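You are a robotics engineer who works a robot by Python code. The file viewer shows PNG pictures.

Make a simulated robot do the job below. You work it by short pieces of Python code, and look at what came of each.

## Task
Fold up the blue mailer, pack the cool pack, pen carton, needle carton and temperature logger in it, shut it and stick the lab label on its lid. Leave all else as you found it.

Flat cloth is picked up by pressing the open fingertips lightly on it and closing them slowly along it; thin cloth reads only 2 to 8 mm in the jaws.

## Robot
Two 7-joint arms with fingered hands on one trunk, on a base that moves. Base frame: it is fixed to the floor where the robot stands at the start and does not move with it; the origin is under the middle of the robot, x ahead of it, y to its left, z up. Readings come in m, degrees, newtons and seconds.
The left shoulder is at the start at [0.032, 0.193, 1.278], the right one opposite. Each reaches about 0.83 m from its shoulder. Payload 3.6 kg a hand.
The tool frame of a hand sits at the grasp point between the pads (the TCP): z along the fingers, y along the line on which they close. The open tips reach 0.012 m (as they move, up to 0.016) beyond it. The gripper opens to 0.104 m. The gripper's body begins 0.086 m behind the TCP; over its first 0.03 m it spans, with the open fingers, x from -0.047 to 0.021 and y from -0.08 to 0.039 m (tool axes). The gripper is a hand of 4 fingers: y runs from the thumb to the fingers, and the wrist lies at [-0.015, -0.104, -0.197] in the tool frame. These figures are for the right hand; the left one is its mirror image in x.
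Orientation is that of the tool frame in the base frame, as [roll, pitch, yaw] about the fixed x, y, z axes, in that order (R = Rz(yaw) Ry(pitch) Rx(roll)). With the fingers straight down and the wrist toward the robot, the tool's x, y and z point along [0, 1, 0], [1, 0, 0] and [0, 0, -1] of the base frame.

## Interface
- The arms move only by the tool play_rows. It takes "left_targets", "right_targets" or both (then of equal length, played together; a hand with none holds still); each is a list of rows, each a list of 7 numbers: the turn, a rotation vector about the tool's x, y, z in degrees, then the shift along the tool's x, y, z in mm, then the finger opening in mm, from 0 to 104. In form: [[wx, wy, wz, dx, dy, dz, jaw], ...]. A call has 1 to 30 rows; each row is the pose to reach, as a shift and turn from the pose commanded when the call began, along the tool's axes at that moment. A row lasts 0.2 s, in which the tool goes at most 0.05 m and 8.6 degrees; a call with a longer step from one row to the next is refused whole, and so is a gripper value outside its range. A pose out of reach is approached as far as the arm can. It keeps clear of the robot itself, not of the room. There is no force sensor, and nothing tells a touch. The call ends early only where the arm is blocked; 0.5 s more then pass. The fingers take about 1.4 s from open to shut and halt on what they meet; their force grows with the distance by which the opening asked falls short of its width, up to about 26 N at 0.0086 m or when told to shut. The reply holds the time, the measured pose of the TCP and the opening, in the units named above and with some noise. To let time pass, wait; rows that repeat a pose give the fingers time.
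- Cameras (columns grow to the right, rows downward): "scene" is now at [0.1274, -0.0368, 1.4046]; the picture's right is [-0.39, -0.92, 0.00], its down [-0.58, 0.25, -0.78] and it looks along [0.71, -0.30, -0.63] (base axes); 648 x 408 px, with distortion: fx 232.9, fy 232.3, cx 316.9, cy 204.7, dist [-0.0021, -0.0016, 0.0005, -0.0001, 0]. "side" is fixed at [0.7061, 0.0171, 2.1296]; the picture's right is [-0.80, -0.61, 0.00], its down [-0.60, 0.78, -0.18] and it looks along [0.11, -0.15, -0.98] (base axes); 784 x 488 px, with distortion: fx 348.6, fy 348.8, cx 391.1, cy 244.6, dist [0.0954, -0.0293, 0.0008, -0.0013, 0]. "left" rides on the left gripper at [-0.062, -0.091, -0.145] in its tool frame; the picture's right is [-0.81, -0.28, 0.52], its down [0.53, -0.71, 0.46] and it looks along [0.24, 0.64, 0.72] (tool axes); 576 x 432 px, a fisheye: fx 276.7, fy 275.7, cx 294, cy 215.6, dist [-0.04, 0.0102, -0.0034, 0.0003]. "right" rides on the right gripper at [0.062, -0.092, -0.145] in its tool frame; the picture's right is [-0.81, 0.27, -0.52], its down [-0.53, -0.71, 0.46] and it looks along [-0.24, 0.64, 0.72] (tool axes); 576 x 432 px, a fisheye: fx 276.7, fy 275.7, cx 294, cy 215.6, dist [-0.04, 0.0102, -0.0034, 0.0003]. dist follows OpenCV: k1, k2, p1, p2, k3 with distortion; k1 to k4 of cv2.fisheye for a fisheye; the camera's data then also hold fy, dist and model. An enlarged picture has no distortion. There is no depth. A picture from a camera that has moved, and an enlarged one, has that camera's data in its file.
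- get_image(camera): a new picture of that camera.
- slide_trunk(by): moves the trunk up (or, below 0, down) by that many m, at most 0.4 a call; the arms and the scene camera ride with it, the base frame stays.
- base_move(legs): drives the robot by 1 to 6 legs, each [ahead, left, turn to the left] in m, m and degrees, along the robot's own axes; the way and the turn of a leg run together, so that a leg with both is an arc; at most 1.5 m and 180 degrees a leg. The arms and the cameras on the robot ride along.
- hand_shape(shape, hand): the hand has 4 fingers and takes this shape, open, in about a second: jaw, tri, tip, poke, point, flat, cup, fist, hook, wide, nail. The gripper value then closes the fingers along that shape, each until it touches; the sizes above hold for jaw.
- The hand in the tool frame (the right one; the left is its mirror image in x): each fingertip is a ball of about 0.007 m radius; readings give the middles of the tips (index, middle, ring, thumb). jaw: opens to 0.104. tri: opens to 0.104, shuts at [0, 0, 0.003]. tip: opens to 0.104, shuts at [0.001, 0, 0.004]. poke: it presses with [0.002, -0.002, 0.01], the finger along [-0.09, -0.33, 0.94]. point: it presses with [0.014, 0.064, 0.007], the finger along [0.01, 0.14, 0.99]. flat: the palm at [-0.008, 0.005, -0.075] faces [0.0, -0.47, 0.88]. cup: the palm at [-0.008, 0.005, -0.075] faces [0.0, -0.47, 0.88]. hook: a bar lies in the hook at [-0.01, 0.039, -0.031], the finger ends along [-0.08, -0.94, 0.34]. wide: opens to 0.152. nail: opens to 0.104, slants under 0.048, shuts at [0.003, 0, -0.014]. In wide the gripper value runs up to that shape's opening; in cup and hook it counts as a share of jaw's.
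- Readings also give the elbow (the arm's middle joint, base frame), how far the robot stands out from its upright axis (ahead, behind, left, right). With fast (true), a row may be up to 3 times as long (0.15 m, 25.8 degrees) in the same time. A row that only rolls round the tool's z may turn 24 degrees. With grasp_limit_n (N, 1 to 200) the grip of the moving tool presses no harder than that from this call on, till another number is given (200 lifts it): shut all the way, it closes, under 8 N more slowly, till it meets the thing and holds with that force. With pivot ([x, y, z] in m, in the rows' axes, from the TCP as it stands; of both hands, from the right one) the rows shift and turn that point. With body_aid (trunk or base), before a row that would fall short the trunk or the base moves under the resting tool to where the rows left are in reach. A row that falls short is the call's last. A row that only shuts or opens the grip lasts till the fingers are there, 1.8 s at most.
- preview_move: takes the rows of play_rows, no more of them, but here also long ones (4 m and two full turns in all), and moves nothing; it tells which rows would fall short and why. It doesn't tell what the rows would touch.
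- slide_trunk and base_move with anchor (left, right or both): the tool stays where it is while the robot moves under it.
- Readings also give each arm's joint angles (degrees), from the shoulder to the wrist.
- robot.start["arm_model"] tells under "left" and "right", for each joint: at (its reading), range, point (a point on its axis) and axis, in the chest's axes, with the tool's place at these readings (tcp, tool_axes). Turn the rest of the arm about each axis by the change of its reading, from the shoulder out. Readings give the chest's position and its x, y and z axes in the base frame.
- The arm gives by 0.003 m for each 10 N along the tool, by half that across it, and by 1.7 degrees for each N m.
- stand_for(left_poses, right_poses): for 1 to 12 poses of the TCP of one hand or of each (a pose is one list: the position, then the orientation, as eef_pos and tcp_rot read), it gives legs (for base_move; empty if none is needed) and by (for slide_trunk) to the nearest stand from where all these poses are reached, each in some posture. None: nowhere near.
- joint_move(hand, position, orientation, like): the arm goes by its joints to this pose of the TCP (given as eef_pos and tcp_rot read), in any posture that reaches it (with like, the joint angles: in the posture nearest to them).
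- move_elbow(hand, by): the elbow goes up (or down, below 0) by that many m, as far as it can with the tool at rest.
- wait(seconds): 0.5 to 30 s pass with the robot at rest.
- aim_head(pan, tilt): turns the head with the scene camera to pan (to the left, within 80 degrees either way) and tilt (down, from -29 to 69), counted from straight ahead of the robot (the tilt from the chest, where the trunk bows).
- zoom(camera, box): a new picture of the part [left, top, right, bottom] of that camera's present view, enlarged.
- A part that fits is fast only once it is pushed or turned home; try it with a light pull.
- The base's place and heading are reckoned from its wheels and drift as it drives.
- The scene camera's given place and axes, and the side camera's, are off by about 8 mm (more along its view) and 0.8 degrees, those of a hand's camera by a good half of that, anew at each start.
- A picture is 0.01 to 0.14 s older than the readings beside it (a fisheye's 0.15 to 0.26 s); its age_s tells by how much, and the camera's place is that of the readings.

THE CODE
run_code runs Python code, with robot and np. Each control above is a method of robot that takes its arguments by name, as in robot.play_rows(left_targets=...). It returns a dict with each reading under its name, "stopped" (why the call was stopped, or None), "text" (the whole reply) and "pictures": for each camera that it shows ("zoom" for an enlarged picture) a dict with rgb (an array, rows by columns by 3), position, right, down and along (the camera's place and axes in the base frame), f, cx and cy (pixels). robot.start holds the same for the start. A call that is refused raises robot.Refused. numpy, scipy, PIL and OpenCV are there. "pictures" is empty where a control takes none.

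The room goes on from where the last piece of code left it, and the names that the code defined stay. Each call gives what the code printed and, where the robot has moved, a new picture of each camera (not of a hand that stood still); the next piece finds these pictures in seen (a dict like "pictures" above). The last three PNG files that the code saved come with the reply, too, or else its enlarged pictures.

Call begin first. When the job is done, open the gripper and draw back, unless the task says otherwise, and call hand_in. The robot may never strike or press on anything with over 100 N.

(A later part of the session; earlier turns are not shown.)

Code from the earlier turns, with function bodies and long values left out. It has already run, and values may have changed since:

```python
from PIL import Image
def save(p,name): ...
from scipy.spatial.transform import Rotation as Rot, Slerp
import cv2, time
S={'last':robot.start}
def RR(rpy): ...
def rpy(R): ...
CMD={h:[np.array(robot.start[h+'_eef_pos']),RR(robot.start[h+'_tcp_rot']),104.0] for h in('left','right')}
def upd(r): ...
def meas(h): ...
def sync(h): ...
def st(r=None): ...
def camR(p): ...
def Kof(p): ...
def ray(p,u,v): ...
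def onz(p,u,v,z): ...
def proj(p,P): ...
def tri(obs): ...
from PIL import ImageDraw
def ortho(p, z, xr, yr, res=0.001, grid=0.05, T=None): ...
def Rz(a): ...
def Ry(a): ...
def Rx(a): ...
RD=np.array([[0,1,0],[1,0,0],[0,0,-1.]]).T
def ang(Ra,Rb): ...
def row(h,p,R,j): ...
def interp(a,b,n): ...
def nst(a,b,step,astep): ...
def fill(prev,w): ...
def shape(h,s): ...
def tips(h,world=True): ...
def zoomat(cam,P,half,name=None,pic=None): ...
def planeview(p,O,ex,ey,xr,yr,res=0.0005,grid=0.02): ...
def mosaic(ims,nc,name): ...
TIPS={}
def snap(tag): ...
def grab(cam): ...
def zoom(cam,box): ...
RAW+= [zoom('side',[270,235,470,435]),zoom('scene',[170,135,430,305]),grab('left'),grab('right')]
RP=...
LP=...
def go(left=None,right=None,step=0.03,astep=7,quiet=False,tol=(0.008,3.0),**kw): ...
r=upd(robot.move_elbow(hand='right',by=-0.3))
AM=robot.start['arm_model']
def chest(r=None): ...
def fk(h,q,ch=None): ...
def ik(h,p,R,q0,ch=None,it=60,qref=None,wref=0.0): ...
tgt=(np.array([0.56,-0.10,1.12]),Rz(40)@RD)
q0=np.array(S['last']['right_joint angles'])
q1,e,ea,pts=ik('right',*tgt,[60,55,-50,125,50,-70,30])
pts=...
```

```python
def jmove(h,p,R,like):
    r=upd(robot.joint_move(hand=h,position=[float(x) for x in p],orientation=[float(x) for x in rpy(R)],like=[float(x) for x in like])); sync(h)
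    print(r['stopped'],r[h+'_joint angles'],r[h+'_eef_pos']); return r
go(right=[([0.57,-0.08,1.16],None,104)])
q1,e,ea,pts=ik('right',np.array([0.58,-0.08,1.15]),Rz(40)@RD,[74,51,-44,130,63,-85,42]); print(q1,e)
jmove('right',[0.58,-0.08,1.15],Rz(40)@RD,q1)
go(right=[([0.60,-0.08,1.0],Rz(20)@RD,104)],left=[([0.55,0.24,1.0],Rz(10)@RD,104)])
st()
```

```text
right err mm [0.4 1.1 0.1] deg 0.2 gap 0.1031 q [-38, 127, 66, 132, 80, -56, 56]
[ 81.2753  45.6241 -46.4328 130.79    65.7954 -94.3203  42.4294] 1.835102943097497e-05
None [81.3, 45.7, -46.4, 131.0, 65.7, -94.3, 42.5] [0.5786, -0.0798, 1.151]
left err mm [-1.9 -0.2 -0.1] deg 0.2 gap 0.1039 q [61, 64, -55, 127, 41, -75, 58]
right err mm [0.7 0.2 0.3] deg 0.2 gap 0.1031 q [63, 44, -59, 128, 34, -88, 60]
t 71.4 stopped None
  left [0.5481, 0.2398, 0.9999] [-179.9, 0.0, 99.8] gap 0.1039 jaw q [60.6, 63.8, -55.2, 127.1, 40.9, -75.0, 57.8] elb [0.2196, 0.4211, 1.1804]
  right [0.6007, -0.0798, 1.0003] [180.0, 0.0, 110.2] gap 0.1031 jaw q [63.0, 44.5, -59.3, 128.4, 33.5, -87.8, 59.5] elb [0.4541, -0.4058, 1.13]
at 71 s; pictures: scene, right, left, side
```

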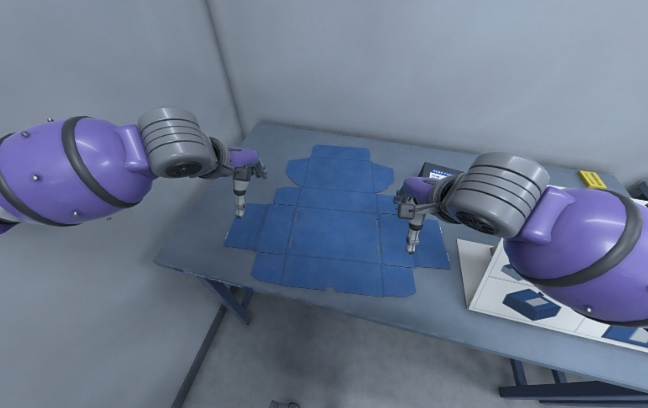

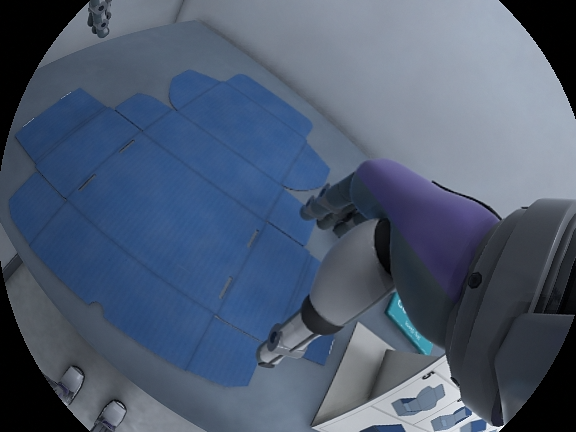

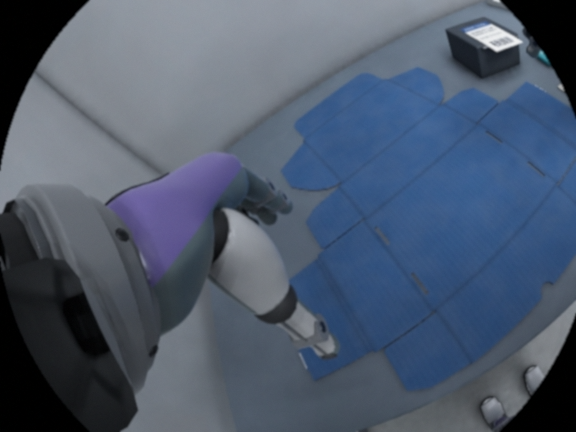

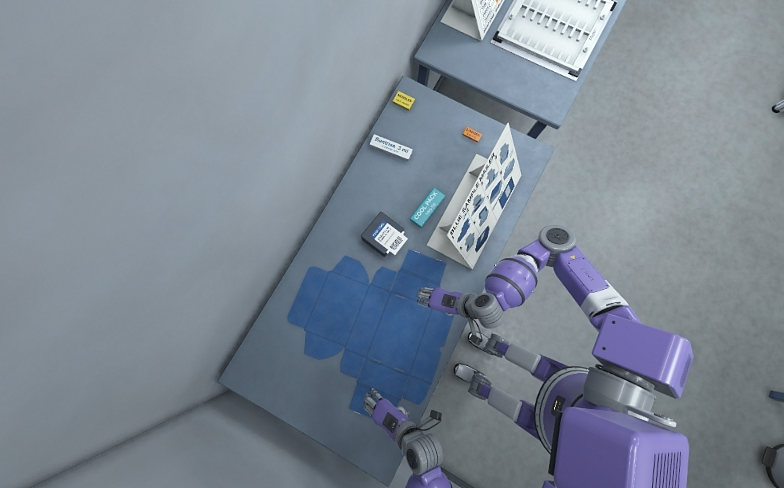

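```python
from scipy.optimize import least_squares
upd(robot.wait(seconds=0.5)); RAW+=[grab('left'),grab('right')]
CAL={c:np.zeros(6) for c in('scene','side','left','right')}
def cal(p,d=None):
    d=CAL[p['cam']] if d is None else d; q=dict(p); R=camR(p); q['position']=np.array(p['position'])+R@d[:3]
    R=R@Rot.from_rotvec(d[3:]).as_matrix(); q['right'],q['down'],q['along']=R.T; return q
F=np.array([(394,571),(424,673),(677,487),(708,591),(176,593),(226,773),(876,389),(928,567),(346,750),(362,826),(838,685),(814,612),(738,338),(673,171),(227,298),(264,475),(575,157),(303,237),(357,424),(637,343),(377,525),(434,723),(668,439),(726,638),(770,410),(828,604),(275,556),(332,752),(530,75),(292,145)],float)
F=np.stack([1.1-F[:,1]*0.0008,0.5-F[:,0]*0.0008,np.full(len(F),0.84)],1)
uvref=proj(RAW[0],F)
def patch(p,P,n,res=0.001):
    g=np.arange(-n,n+1)*res; X,Y=np.meshgrid(g,g,indexing='ij'); Q=np.stack([X.ravel(),Y.ravel(),0*X.ravel()],1)+P
    uv=proj(p,Q).astype(np.float32); H,W=p['rgb'].shape[:2]
    c=uv[len(uv)//2]
    if not(5<c[0]<W-5 and 5<c[1]<H-5): return None
    im=cv2.remap(p['rgb'],uv[:,0].reshape(X.shape),uv[:,1].reshape(X.shape),cv2.INTER_LINEAR).astype(np.float32)+5
    f=np.stack([np.log(im[...,0]),np.log(im[...,2])],2); f=cv2.GaussianBlur(f,(0,0),1.0)
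    return f-cv2.GaussianBlur(f,(0,0),8)
def match(PT,srch,thr):
    obs=[(0,j,uvref[j]) for j in range(len(F))]; ref=cal(RAW[0])
    for j in range(len(F)):
        P=onz(ref,*uvref[j],PT[j][2]); T=patch(ref,P,16+10)[10:-10,10:-10]
        for i,p in enumerate(RAW):
            if i==0: continue
            q=cal(p); I=patch(q,P,16+srch)
            if I is None: continue
            m=cv2.matchTemplate(I,T,cv2.TM_CCOEFF_NORMED); a,b=np.unravel_index(m.argmax(),m.shape)
            if m[a,b]<thr or min(a,b)==0 or max(a,b)==2*srch: continue
            da=0.5*(m[a-1,b]-m[a+1,b])/(m[a-1,b]-2*m[a,b]+m[a+1,b]); db=0.5*(m[a,b-1]-m[a,b+1])/(m[a,b-1]-2*m[a,b]+m[a,b+1])
            obs.append((i,j,proj(q,P+np.array([a+da-srch,b+db-srch,0])*0.001)[0]))
    return obs
cams=['scene','side','left','right']
def ba(obs,PT):
    by={}
    for i,j,uv in obs: by.setdefault(i,[]).append((j,uv))
    by={i:(np.array([j for j,_ in v]),np.array([u for _,u in v])) for i,v in by.items()}
    def res(x):
        P=np.c_[x[25:].reshape(-1,2),np.full(len(F),x[24])]; out=[]
        for i,(js,uv) in by.items():
            p=RAW[i]; k=cams.index(p['cam']); q=cal(p,x[6*k:6*k+6])
            out.append(((proj(q,P[js])-uv)*(np.linalg.norm(P[js]-q['position'],axis=1)/p['f']/0.001)[:,None]).ravel())
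        out.append(x[:24]/np.r_[[0.008]*3,[0.012]*3,[0.015]*3,[0.012]*3,([0.004]*3+[0.007]*3)*2]); return np.concatenate(out)
    x0=np.r_[np.concatenate([CAL[c] for c in cams]),PT[0,2],PT[:,:2].ravel()]
    s=least_squares(res,x0,loss='soft_l1',x_scale=0.005); x=s.x
    for k,c in enumerate(cams): CAL[c]=x[6*k:6*k+6]
    print('n',len(obs),'med',np.median(np.abs(s.fun)),'z',x[24],{i:len(v[0]) for i,v in by.items()})
    return np.c_[x[25:].reshape(-1,2),np.full(len(F),x[24])]
PT=F.copy()
PT=ba(match(PT,32,0.8),PT); PT=ba(match(PT,8,0.75),PT); PT=ba(match(PT,5,0.75),PT)
for c in cams: print(c,CAL[c][:3]*1000,np.degrees(CAL[c][3:]))
print(PT)
```

```text
n 268 med 0.38356854160131926 z 0.8230395180363319 {0: 30, 1: 21, 9: 13, 13: 12, 14: 7, 16: 17, 3: 22, 7: 17, 8: 14, 11: 14, 12: 10, 15: 14, 4: 21, 5: 18, 6: 17, 2: 14, 10: 7}
n 320 med 0.42606261523078853 z 0.8229416727073954 {0: 30, 1: 25, 3: 23, 7: 19, 8: 15, 9: 17, 13: 18, 14: 11, 16: 19, 5: 20, 11: 18, 12: 13, 15: 19, 4: 22, 6: 20, 10: 13, 2: 18}
n 320 med 0.4253675272758748 z 0.8228820702626835 {0: 30, 1: 25, 3: 23, 7: 19, 8: 16, 9: 18, 13: 18, 14: 10, 16: 19, 5: 20, 11: 17, 12: 14, 15: 19, 4: 22, 6: 19, 10: 13, 2: 18}
scene [ 5.7184  0.2658 14.0622] [-0.5687  0.4299 -0.0738]
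side [-3.8324  8.3408  1.7209] [ 0.1125 -0.0984 -0.4246]
left [ -4.653   -1.4319 -10.6294] [ 0.0518  0.2533 -0.0514]
right [-0.5883 -4.7708 -7.7448] [-0.0863 -0.2118  0.036 ]
[[ 0.6422  0.1934  0.8229]
 [ 0.5596  0.1684  0.8229]
 [ 0.7089 -0.0359  0.8229]
 [ 0.6266 -0.0616  0.8229]
 [ 0.6217  0.3687  0.8229]
 [ 0.4772  0.3274  0.8229]
 [ 0.7914 -0.196   0.8229]
 [ 0.6479 -0.2389  0.8229]
 [ 0.4967  0.2306  0.8229]
 [ 0.4347  0.2166  0.8229]
 [ 0.5518 -0.1668  0.8229]
 [ 0.611  -0.147   0.8229]
 [ 0.8324 -0.0834  0.8229]
 [ 0.9667 -0.0296  0.8229]
 [ 0.8614  0.3295  0.8229]
 [ 0.7174  0.2985  0.8229]
 [ 0.9773  0.05    0.8229]
 [ 0.9113  0.2684  0.8229]
 [ 0.7605  0.2238  0.8229]
 [ 0.8272 -0.0025  0.8229]
 [ 0.6791  0.2073  0.8229]
 [ 0.519   0.1599  0.8229]
 [ 0.7498 -0.0277  0.8229]
 [ 0.59   -0.0758  0.8229]
 [ 0.7736 -0.1102  0.8229]
 [ 0.6167 -0.1585  0.8229]
 [ 0.6527  0.289   0.8229]
 [ 0.4946  0.2415  0.8229]
 [ 1.0435  0.0867  0.8229]
 [ 0.986   0.2767  0.8229]]
at 72 s; pictures: scene, side
```

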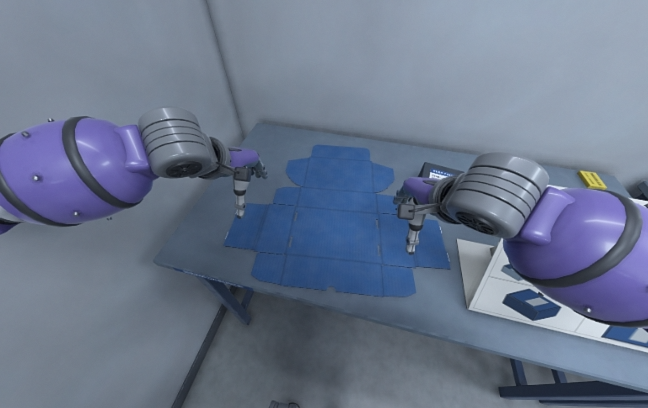

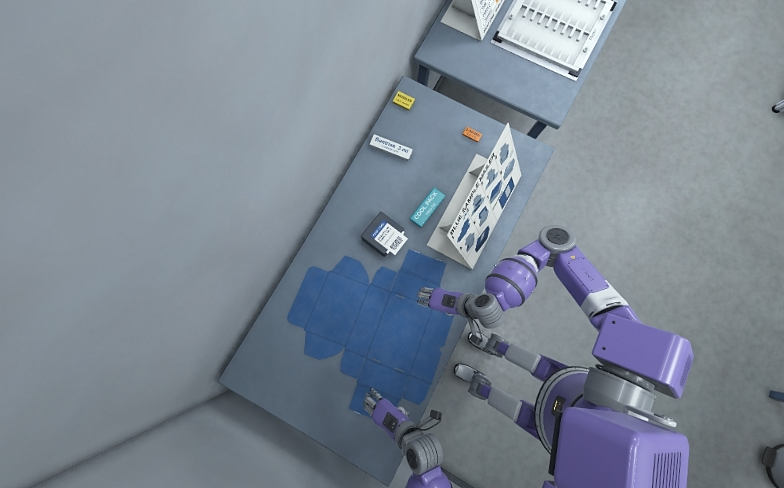

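```python
def G(cam): return cal(grab(cam))
def Z(cam,P,half):
    pic=G(cam); u,v=proj(pic,P)[0]; H,W=pic['rgb'].shape[:2]
    hx=half*W/H if cam in('scene','side') else half
    u=min(max(u,hx),W-hx); v=min(max(v,half),H-half)
    return cal(zoom(cam,[u-hx,v-half,u+hx,v+half]))
def img(p): return Image.fromarray(p['rgb'].copy())
def drawtips(I,p,hands=('left','right'),col=(255,0,0)):
    d=ImageDraw.Draw(I)
    for h in hands:
        for t in tips(h):
            if (t-p['position'])@p['along']<0.02: continue
            u,v=proj(p,t)[0]; rr=0.007*p['f']/((t-p['position'])@p['along']); d.ellipse([u-rr,v-rr,u+rr,v+rr],outline=col)
    return I
ims=[]
for cam,h,hf in(('scene','right',36),('scene','left',36),('side','right',41),('side','left',41),('right','right',110),('left','left',110)):
    z=Z(cam,meas(h)[0],hf); I=drawtips(img(z),z); ims.append(I.resize((int(I.width*400/I.height),400)))
mosaic(ims,3,'a.png')
c=PT[[20,21,22,23]].mean(0); ey=(PT[4]+PT[5]-PT[6]-PT[7]); yaw=np.degrees(np.arctan2(ey[1],ey[0]))-90
print(c,yaw)
def TT(x,y,yaw,z=0.0):
    T=np.eye(4); T[:3,:3]=Rz(yaw); T[:3,3]=[x,y,z]; return T
TB=TT(c[0],c[1],yaw)
FB=(PT-TB[:3,3])@TB[:3,:3]; print((FB[:,:2]*1000).round(1).tolist())
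ortho(cal(RAW[0]),0.823,(-0.18,0.42),(-0.32,0.32),0.0006,0.02,TB).save('b.png')
```

```text
[0.6345 0.0659 0.8229] 16.752503309167096
[[44.1, 119.8], [-42.2, 119.7], [41.9, -118.9], [-44.3, -119.8], [75.1, 293.6], [-75.3, 295.7], [74.8, -296.0], [-75.0, -295.7], [-84.5, 197.4], [-147.8, 201.8], [-146.3, -199.0], [-83.8, -197.1], [146.4, -200.0], [290.6, -187.2], [293.3, 187.0], [146.4, 198.8], [323.7, -114.1], [323.4, 114.0], [166.2, 114.8], [164.8, -121.1], [83.5, 122.5], [-83.5, 123.2], [83.4, -122.9], [-83.5, -122.9], [82.4, -208.8], [-81.7, -209.7], [81.8, 208.4], [-83.3, 208.5], [397.7, -98.0], [397.4, 100.5]]
at 72 s; pictures: a.png, b.png
```

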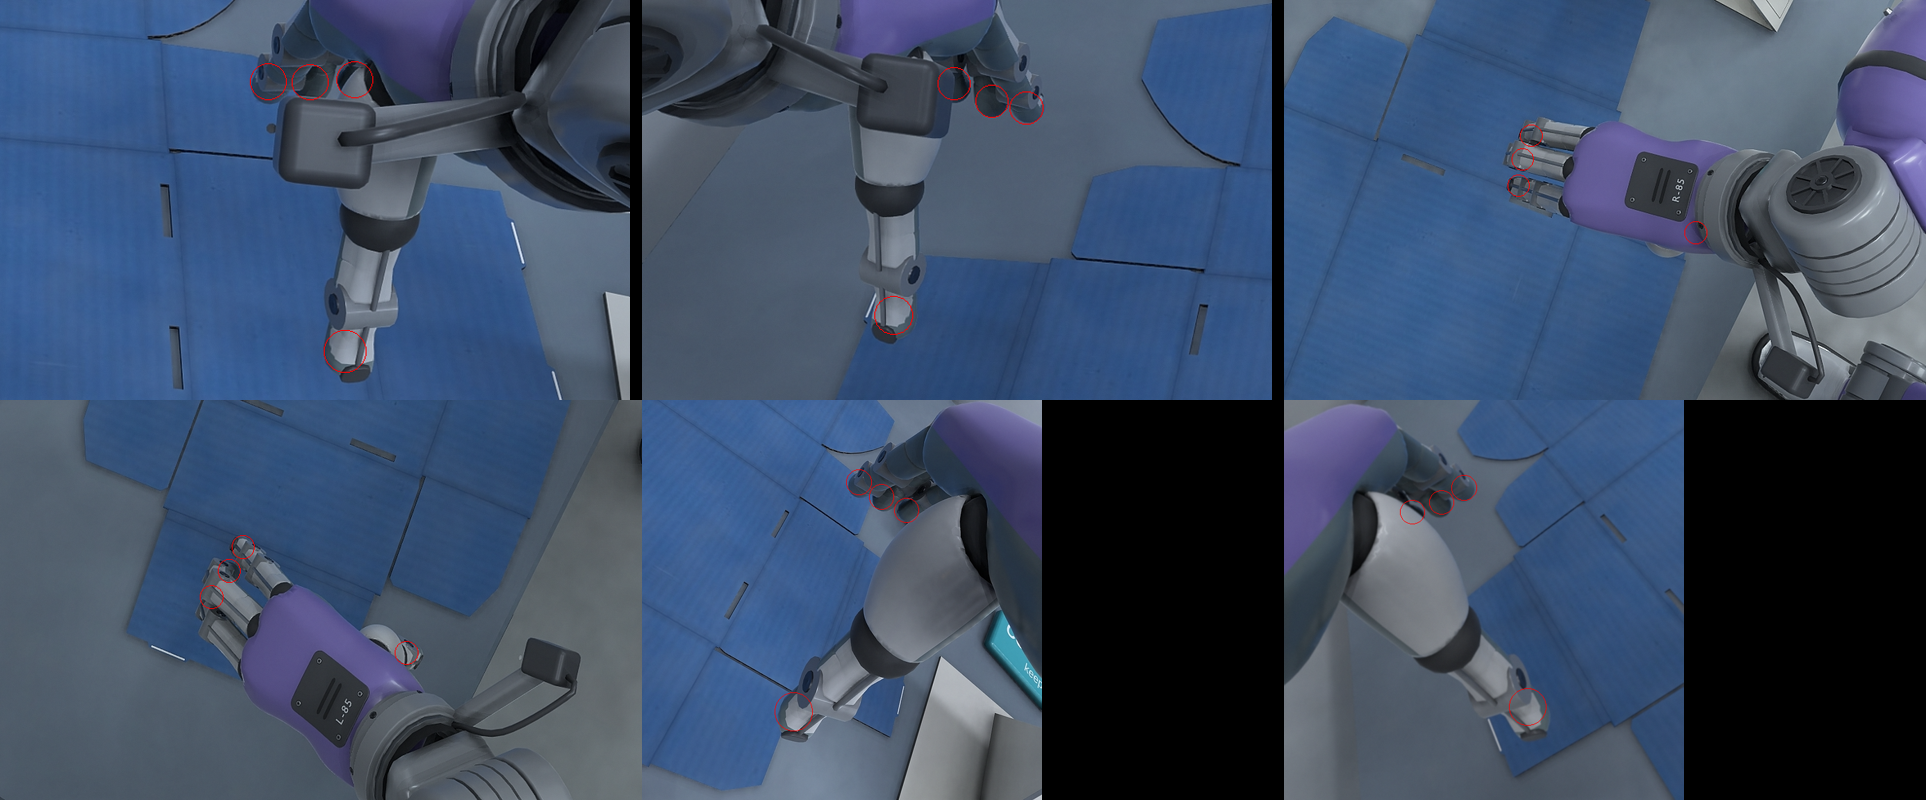

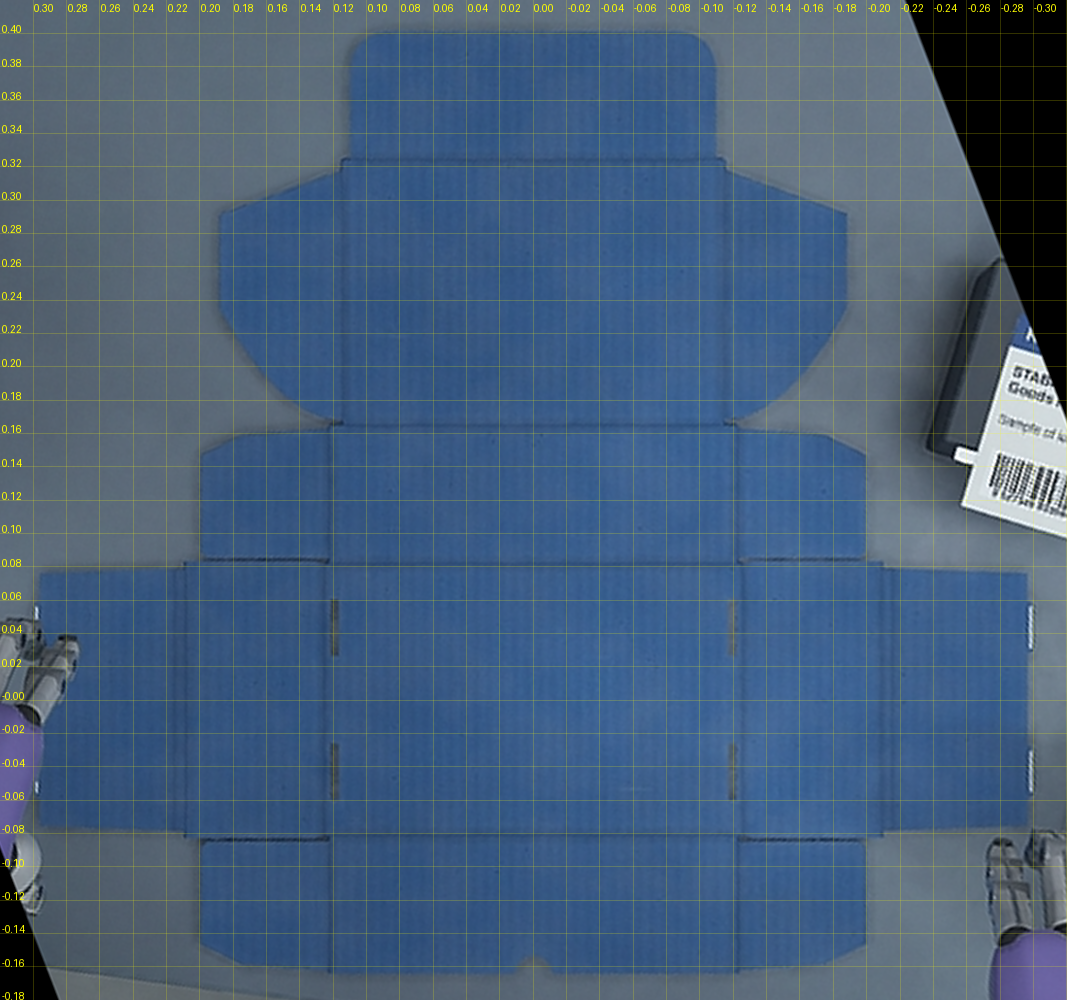

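```python
upd(robot.aim_head(pan=0,tilt=45))
C=G('scene')['position']; p=np.array([0.56,0.0,1.08])
ex=(p-C); ex/=np.linalg.norm(ex); ex=-ex
ez=np.array([0,0,-1.]); ez-=ex*(ez@ex); ez/=np.linalg.norm(ez); R=np.array([ex,np.cross(ez,ex),ez]).T
print(rpy(R), ik('right',p,R,S['last']['right_joint angles']))
go(left=[([0.52,0.28,1.0],None,None)])
go(right=[(p,R,104)])
ims=[]
def snap(tag,yr=(-0.05,0.05),zr=(-0.05,0.015),res=0.00016,half=34):
    upd(robot.wait(seconds=0.5))
    p,R=meas('right'); z=Z('scene',p+np.mean(zr)*R[:,2]-np.mean(yr)*R[:,1],half)
    I=planeview(z,p,-R[:,1],R[:,2],yr,zr,res,0.01); d=ImageDraw.Draw(I); d.text((30,20),tag,fill=(255,0,0))
    T=tips('right',False); TIPS[tag]=T; print(tag,(T*1000).round(1).tolist(),S['last']['right_finger_gap'])
    for t in T: u=(-t[1]-yr[0])/res; v=(t[2]-zr[0])/res; d.ellipse([u-2,v-2,u+2,v+2],outline=(255,0,0))
    ims.append(I)
shape('right','nail')
go(right=[(None,None,45)],quiet=True); snap('nail45')
go(right=[(None,None,20)],quiet=True); snap('nail20')
shape('right','hook'); snap('hook',yr=(-0.09,0.01))
shape('right','point'); snap('point',yr=(-0.11,-0.01))
mosaic(ims,2,'a.png')
```

```text
[-180.      -48.73   -171.1316] (array([  79.7337,   19.2304,  -56.0133,   64.6694,  116.6274, -101.5131,  -22.8815]), np.float64(0.00011187071953360416), np.float64(0.011027334505233605), array([[ 0.2135, -0.1797,  1.2784],
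       [ 0.2269, -0.2463,  1.2784],
       [ 0.3112, -0.2608,  1.2404],
       [ 0.5174, -0.2696,  1.1633],
       [ 0.5996, -0.2187,  1.1641],
       [ 0.7323, -0.0789,  1.1988],
       [ 0.6945, -0.0513,  1.1698]]))
left err mm [-0.4  0.2  0.1] deg 0.2 gap 0.1039 q [56, 75, -53, 129, 44, -66, 56]
right err mm [ 0.9  1.2 -1.5] deg 0.4 gap 0.1031 q [78, 18, -51, 64, 113, -104, -22]
nail45 [[1.2, 29.6, -13.0], [-9.2, -4.3, -48.1], [-24.6, -6.5, -54.9], [1.0, -31.0, -15.1]] 0.0451
nail20 [[2.5, 16.3, -13.1], [-9.3, -4.8, -47.1], [-25.3, -6.8, -54.0], [2.8, -17.8, -14.5]] 0.0197
hook [[7.8, 33.3, -16.5], [-10.2, 36.5, -11.1], [-28.6, 30.2, -16.2], [49.9, 47.9, -40.8]] 0.0399
point [[14.4, 62.4, -0.3], [-10.3, -6.8, -56.8], [-25.1, -10.3, -63.7], [18.1, 30.6, -27.1]] 0.0963
at 87 s; pictures: scene, right, left, side, a.png
```

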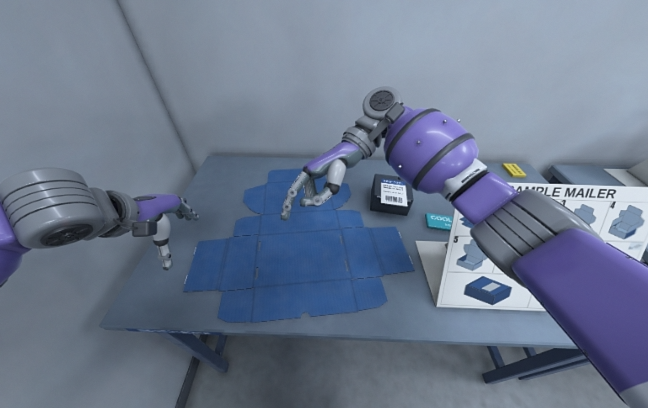

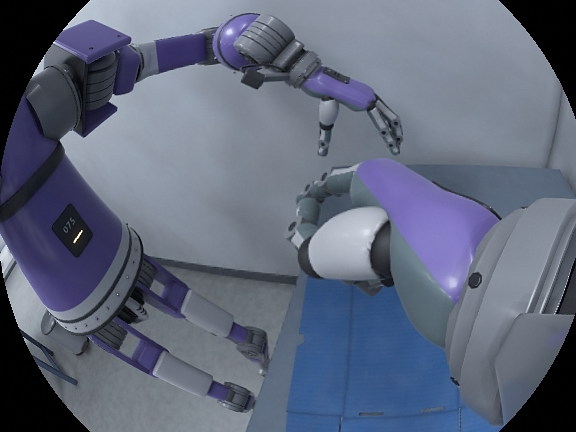

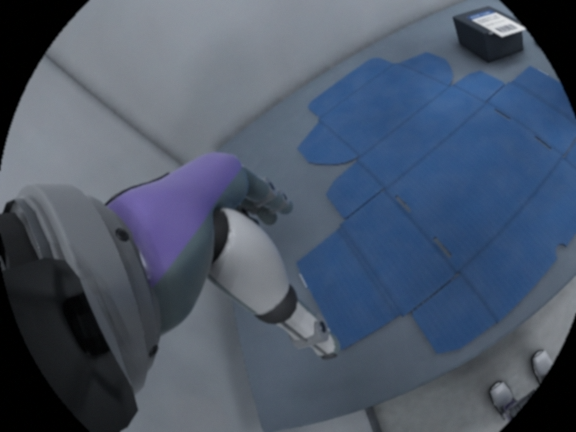

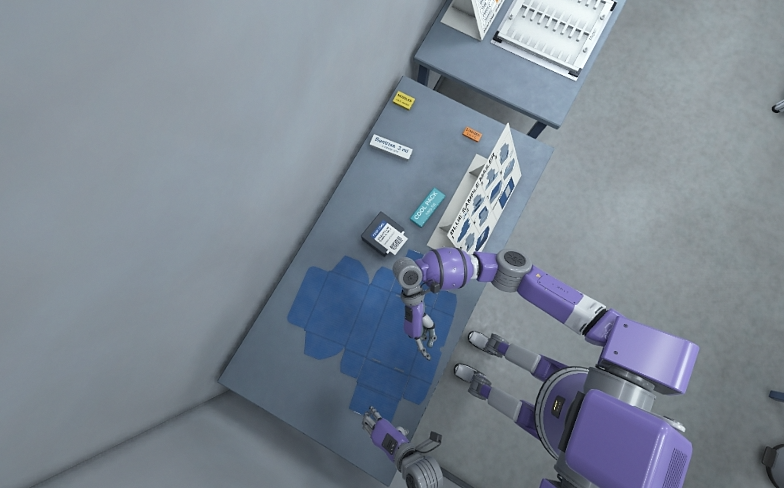

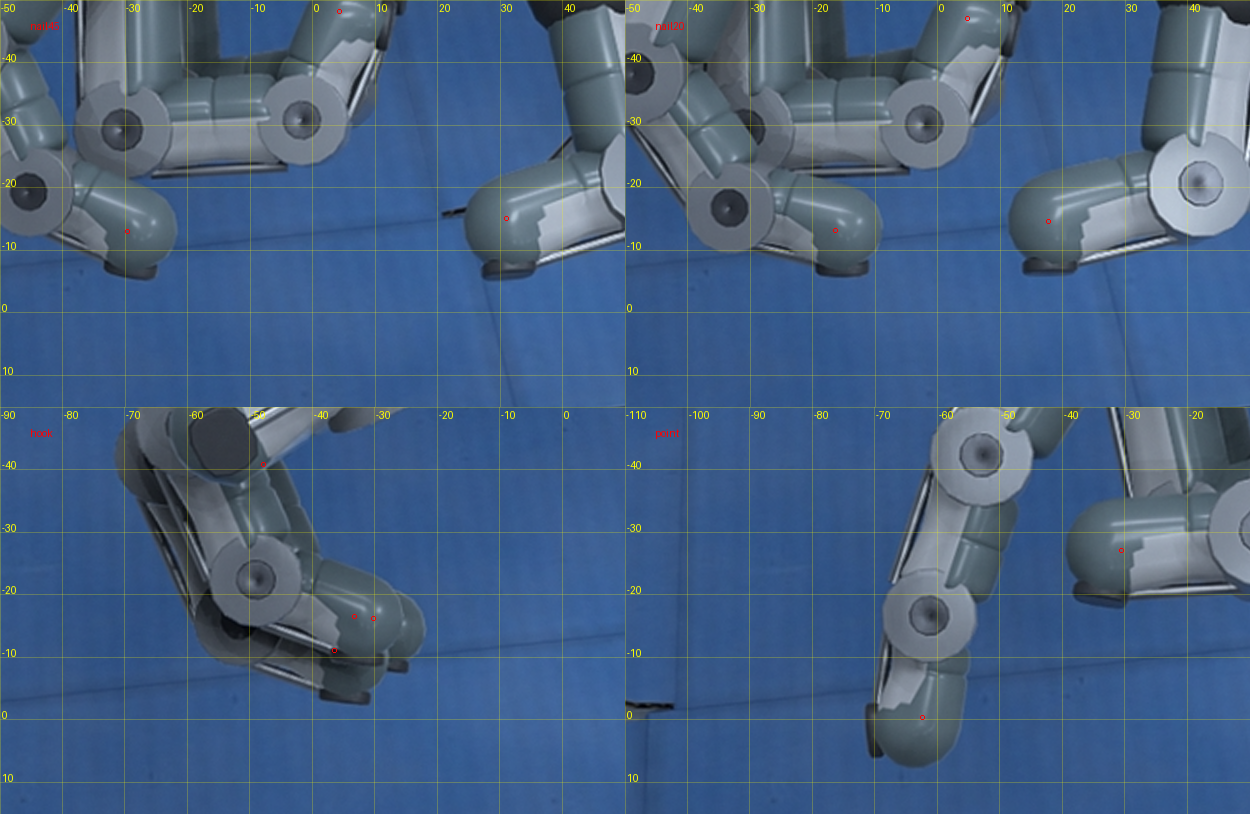

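```python
ZT=0.821; ZB=0.823
sd=G('side'); 
tb=[onz(sd,*uv,ZT) for uv in[(219,383),(389,486),(553,148),(404,77)]]; print(np.array(tb))
s0=dict(robot.start['pictures']['scene']); s0['cam']='scene'; s0=cal(s0)
CARD=np.array([tri([(sd,451,235),(s0,306,151)])[0],tri([(sd,508,123),(s0,408,124)])[0],onz(sd,521,175,ZT),onz(sd,471,269,ZT)]); print(CARD)
CP=np.array([(CARD[0]*(1-a)+CARD[1]*a)*(1-b)+(CARD[3]*(1-a)+CARD[2]*a)*b for a in np.linspace(0,1,22) for b in np.linspace(0,1,16)])
ty=np.degrees(np.arctan2(*(tb[1]-tb[2])[[1,0]]))-90; print('table yaw',ty)
TW=TT(tb[1][0],tb[1][1],ty)   # table frame: origin at front-left corner
def toW(P): return (np.atleast_2d(P)-TW[:3,3])@TW[:3,:3]
print(toW(np.array(tb)),toW(TB[:3,3]),toW(CARD),toW([[-0.1944,0.4982,0],[0.0948,0.5405,0],[0.4007,0.5732,0]]),toW([0.156,-0.06,0]))
def spheres(h,p,R,pts):
    s=1 if h=='right' else -1; L=[]
    for t in np.linspace(0.3,1,4): L.append((pts[1]+(pts[3]-pts[1])*t,0.06))
    for t,r in((0.25,0.06),(0.45,0.068),(0.65,0.06),(0.85,0.045),(1,0.048)): L.append((pts[3]+(pts[5]-pts[3])*t,r))
    for c,r in(((-0.013,-0.06,-0.145),0.036),((-0.013,-0.025,-0.115),0.032),((-0.012,0.02,-0.095),0.03),((0.066,-0.1,-0.155),0.022),((0.0,-0.03,-0.08),0.017)): L.append((p+R@(np.array(c)*[s,1,1]),r))
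    return np.array([c for c,_ in L]),np.array([r for _,r in L])
def clear(h,p,R,q0=None,verbose=True):
    q,e,ea,pts=ik(h,np.array(p,float),R,S['last'][h+'_joint angles'] if q0 is None else q0)
    c,r=spheres(h,np.array(p,float),R,pts); w=toW(c)
    o='left' if h=='right' else 'right'; po,Ro,ptso,_=fk(o,S['last'][o+'_joint angles']); co,ro=spheres(o,po,Ro,ptso)
    d=dict(card=(np.linalg.norm(c[:,None]-CP,axis=2).min(1)-r).min(),lwall=(0.115-w[:,1]-r).min(),bwall=(0.69-w[:,0]-r).min(),other=(np.linalg.norm(c[:,None]-co,axis=2)-r[:,None]-ro).min())
    if verbose: print(h,'ik e %.3f %.1f'%(e,ea),'q',q.round().astype(int).tolist(),{k:round(float(v),3) for k,v in d.items()})
    return q,e,d
clear('right',*meas('right')); clear('left',*meas('left'))
shape('right','jaw')
go(right=[([0.57,0.0,1.10],None,104),([0.58,-0.04,1.02],Rz(25)@RD,104)])
```

```text
[[ 1.0269  0.5753  0.821 ]
 [ 0.3704  0.4675  0.821 ]
 [ 0.5892 -0.8638  0.821 ]
 [ 1.2423 -0.7551  0.821 ]]
[[ 0.6994 -0.2604  1.0948]
 [ 0.7693 -0.6743  1.0867]
 [ 0.6241 -0.698   0.821 ]
 [ 0.5624 -0.2789  0.821 ]]
table yaw 9.33378456194994
[[ 0.6653 -0.      0.821 ]
 [ 0.      0.      0.821 ]
 [-0.     -1.3492  0.821 ]
 [ 0.662  -1.3479  0.821 ]] [[ 0.1954 -0.4391  0.    ]] [[ 0.2066 -0.7716  1.0948]
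 [ 0.2084 -1.1914  1.0867]
 [ 0.0613 -1.1912  0.821 ]
 [ 0.0684 -0.7676  0.821 ]] [[-0.5524  0.1219  0.    ]
 [-0.2601  0.1167  0.    ]
 [ 0.047   0.0994  0.    ]] [[-0.2971 -0.4857  0.    ]]
right ik e 0.000 0.0 q [78, 18, -51, 64, 113, -104, -22] {'card': 0.073, 'lwall': 0.558, 'bwall': 0.373, 'other': 0.211}
left ik e 0.000 0.0 q [56, 75, -53, 129, 44, -66, 56] {'card': 0.51, 'lwall': 0.054, 'bwall': 0.523, 'other': 0.212}
right err mm [ 1.7 -0.4 -0.6] deg 0.2 gap 0.1009 q [71, 40, -66, 129, 36, -90, 62]
at 91 s; pictures: scene, right, side
```

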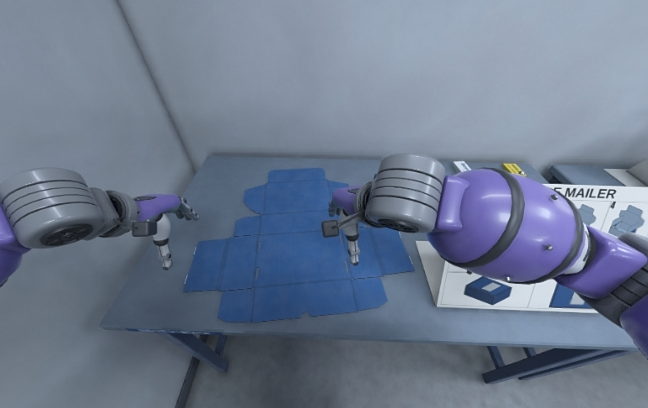

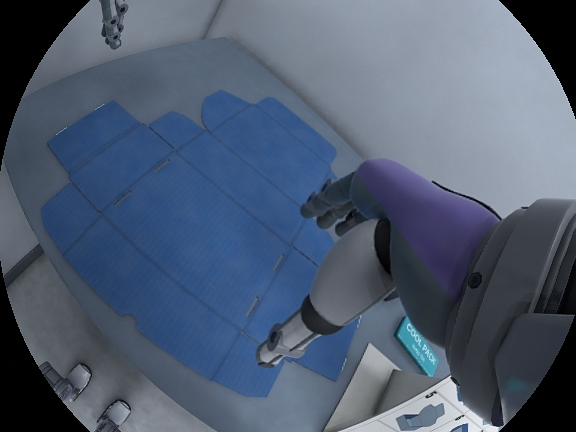

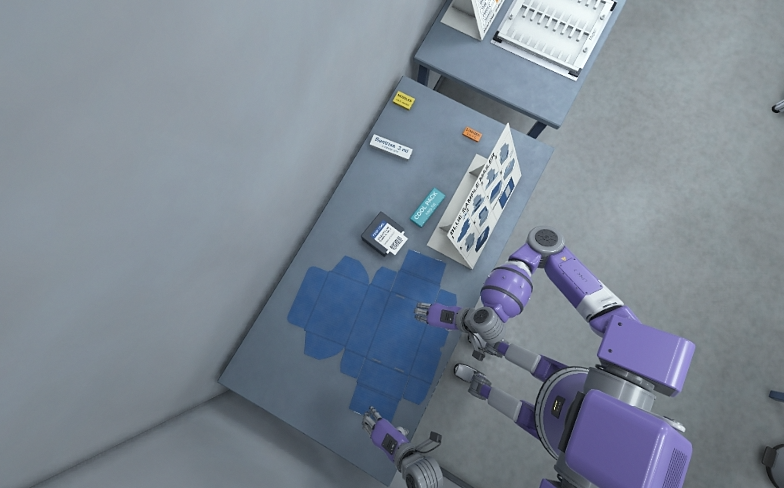

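```python
go(right=[([0.58,-0.16,1.02],Rz(15)@RD,104)],left=[([0.53,0.26,1.02],None,None)],quiet=True)
r=upd(robot.base_move(legs=[[-0.07,0.0,0]])); sync('left');sync('right'); print(r['robot x, y, heading'])
upd(robot.aim_head(pan=5,tilt=48)); upd(robot.wait(seconds=0.5))
# world drift: D maps old (side-calibrated) coordinates to the present reported frame
D=np.eye(4)
def cal(p,d=None):
    d=CAL[p['cam']] if d is None else d; q=dict(p); R=camR(p); pos=np.array(p['position'])+R@d[:3]
    R=R@Rot.from_rotvec(d[3:]).as_matrix()
    if p['cam']=='side': R=D[:3,:3]@R; pos=D[:3,:3]@pos+D[:3,3]
    q['position']=pos; q['right'],q['down'],q['along']=R.T; return q
def matchpt(ref,Pref,q,P,srch=10,n=16):
    T=patch(ref,Pref,n+10); I=patch(q,P,n+srch)
    if I is None or T is None: return None,0
    m=cv2.matchTemplate(I,T[10:-10,10:-10],cv2.TM_CCOEFF_NORMED); a,b=np.unravel_index(m.argmax(),m.shape)
    if min(a,b)==0 or max(a,b)==2*srch: return None,0
    da=0.5*(m[a-1,b]-m[a+1,b])/(m[a-1,b]-2*m[a,b]+m[a+1,b]); db=0.5*(m[a,b-1]-m[a,b+1])/(m[a,b-1]-2*m[a,b]+m[a,b+1])
    return P+np.array([a+da-srch,b+db-srch,0])*0.001,m[a,b]
def rigid(A,B):
    A=np.array(A);B=np.array(B)
    f=lambda x:((A@Rz(x[2]).T)[:,:2]+x[:2]-B[:,:2]).ravel()*1000
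    s=least_squares(f,[0,0,0.],loss='soft_l1',x_scale=[0.001,0.001,0.1]); return TT(*s.x),np.median(np.abs(s.fun))
REF=cal(RAW[0])
A=[];B=[]
for q in(Z('scene',[0.72,0.08,ZB],90),G('left'),G('right')):
    a=[];b=[]
    for P in PT:
        Q,s=matchpt(REF,P,q,P)
        if s>0.8: a.append(P);b.append(Q)
    print(q['cam'],len(a),(np.median(np.array(b)-np.array(a),0)*1000)); A+=a;B+=b
D,e=rigid(A,B); print(D,e)
TW0=TW.copy(); CP0=CP.copy()
TW=D@TW0; TB=D@TB; CP=CP0@D[:3,:3].T+D[:3,3]
def W(x,y,z): return TW[:3,:3]@np.array([x,y,z])+TW[:3,3]
def Bx(x,y,z): return TB[:3,:3]@np.array([x,y,z])*0.001+TB[:3,3]+[0,0,ZT]
def RB(yaw=0,pitch=0,roll=0): return TB[:3,:3]@Rz(yaw)@Ry(-pitch)@Rx(roll)@RD
def yawof(T): return np.degrees(np.arctan2(T[1,0],T[0,0]))
print(toW(TB[:3,3]),yawof(TB)-yawof(TW))
```

```text
[0.0903, -0.0751, 11.5]
scene 18 [ 0.0765 -0.0984  0.    ]
left 15 [ 1.5647 -0.8097  0.    ]
right 21 [-0.8075  0.018   0.    ]
[[ 1.     -0.      0.     -0.    ]
 [ 0.      1.      0.     -0.0003]
 [ 0.      0.      1.      0.    ]
 [ 0.      0.      0.      1.    ]] 0.5089532228802623
[[ 0.1954 -0.4391  0.    ]] 7.418718747217154
at 95 s; pictures: scene, right, left, side, 162_zoom.png
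```

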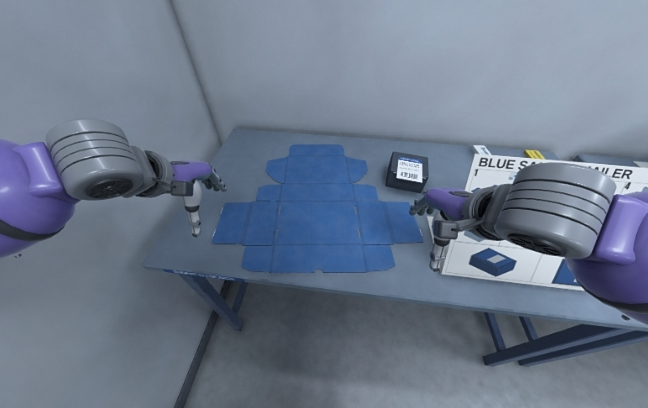

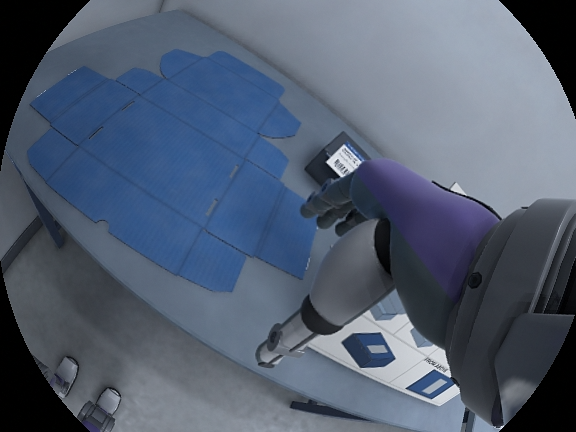

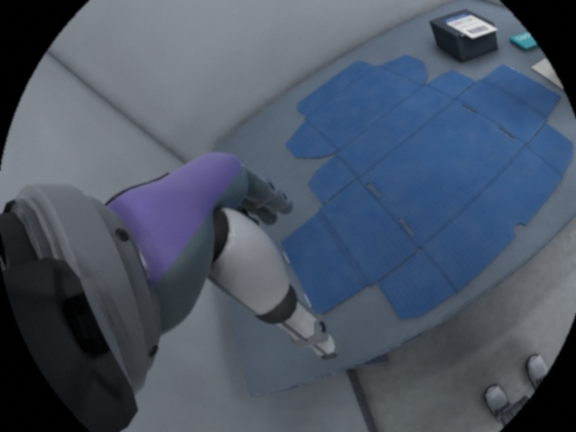

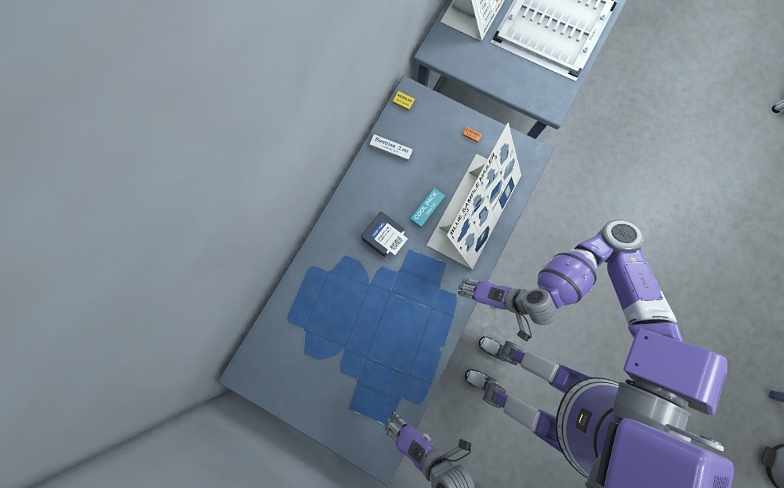

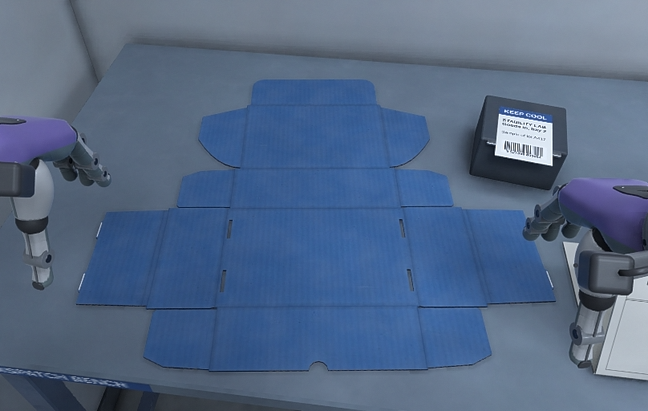

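```python
pl=Bx(10,95,60); pr_=Bx(10,-95,60)
clear('left',pl,RB(-20)); clear('right',pr_,RB(20))
go(left=[(Bx(10,110,120),RB(-20),80),(Bx(10,95,22),None,80)],right=[(Bx(10,-110,120),RB(20),80),(Bx(10,-95,22),None,80)])
upd(robot.wait(seconds=0.5))
for z in(19,17,16,15,14,13,12,11):
    go(left=[(Bx(10,95,z),None,None)],right=[(Bx(10,-95,z),None,None)],quiet=True)
    print(z,[(round((meas(h)[0][2]-CMD[h][0][2])*1000,1),((tips(h)[:,2]-0.007-ZT)*1000).round(1).tolist(),(tips(h,False)[:,2]*1000).round(1).tolist()) for h in('left','right')])
```

```text
left ik e 0.000 0.0 q [63, 35, -63, 86, 36, -56, 36] {'card': 0.371, 'lwall': 0.188, 'bwall': 0.445, 'other': 0.238}
right ik e 0.000 0.0 q [69, 26, -69, 76, 43, -51, 26] {'card': 0.111, 'lwall': 0.612, 'bwall': 0.419, 'other': 0.254}
left err mm [-0.8  0.7 -0.2] deg 0.2 gap 0.081 q [60, 33, -64, 81, 33, -51, 36]
right err mm [-0.7  1.7  0.8] deg 0.2 gap 0.0795 q [66, 24, -68, 71, 41, -47, 24]
19 [(np.float64(0.6), [6.8, 9.5, 12.7, 9.8], [5.9, 3.2, 0.1, 2.7]), (np.float64(1.0), [9.4, 8.8, 13.0, 9.2], [3.6, 4.2, 0.0, 3.8])]
17 [(np.float64(0.4), [4.6, 7.3, 10.5, 7.6], [5.9, 3.2, 0.1, 2.7]), (np.float64(0.6), [7.0, 6.4, 10.6, 6.8], [3.6, 4.2, 0.0, 3.8])]
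16 [(np.float64(-1.1), [2.1, 4.8, 8.0, 5.1], [5.9, 3.2, 0.1, 2.7]), (np.float64(-0.3), [5.1, 4.5, 8.7, 4.9], [3.6, 4.2, 0.0, 3.8])]
15 [(np.float64(-0.4), [1.8, 4.5, 7.7, 4.8], [5.9, 3.2, 0.1, 2.7]), (np.float64(0.9), [5.3, 4.7, 8.9, 5.1], [3.6, 4.2, 0.0, 3.8])]
14 [(np.float64(0.2), [1.4, 4.1, 7.3, 4.4], [5.9, 3.2, 0.1, 2.7]), (np.float64(0.1), [3.5, 2.9, 7.1, 3.3], [3.6, 4.2, 0.0, 3.8])]
13 [(np.float64(1.0), [1.2, 4.0, 7.2, 4.1], [5.9, 3.2, 0.1, 2.7]), (np.float64(1.6), [4.0, 3.4, 7.6, 3.8], [3.6, 4.2, 0.0, 3.8])]
12 [(np.float64(1.5), [1.0, 3.2, 6.9, 3.4], [5.9, 3.8, 0.1, 2.7]), (np.float64(2.3), [3.8, 3.2, 7.5, 3.4], [3.6, 4.2, 0.0, 3.8])]
11 [(np.float64(2.8), [1.4, 2.9, 7.3, 3.6], [5.9, 4.4, 0.1, 2.7]), (np.float64(3.1), [3.7, 3.0, 7.4, 3.0], [3.6, 4.4, 0.0, 3.8])]
at 103 s; pictures: scene, right, left, side
```

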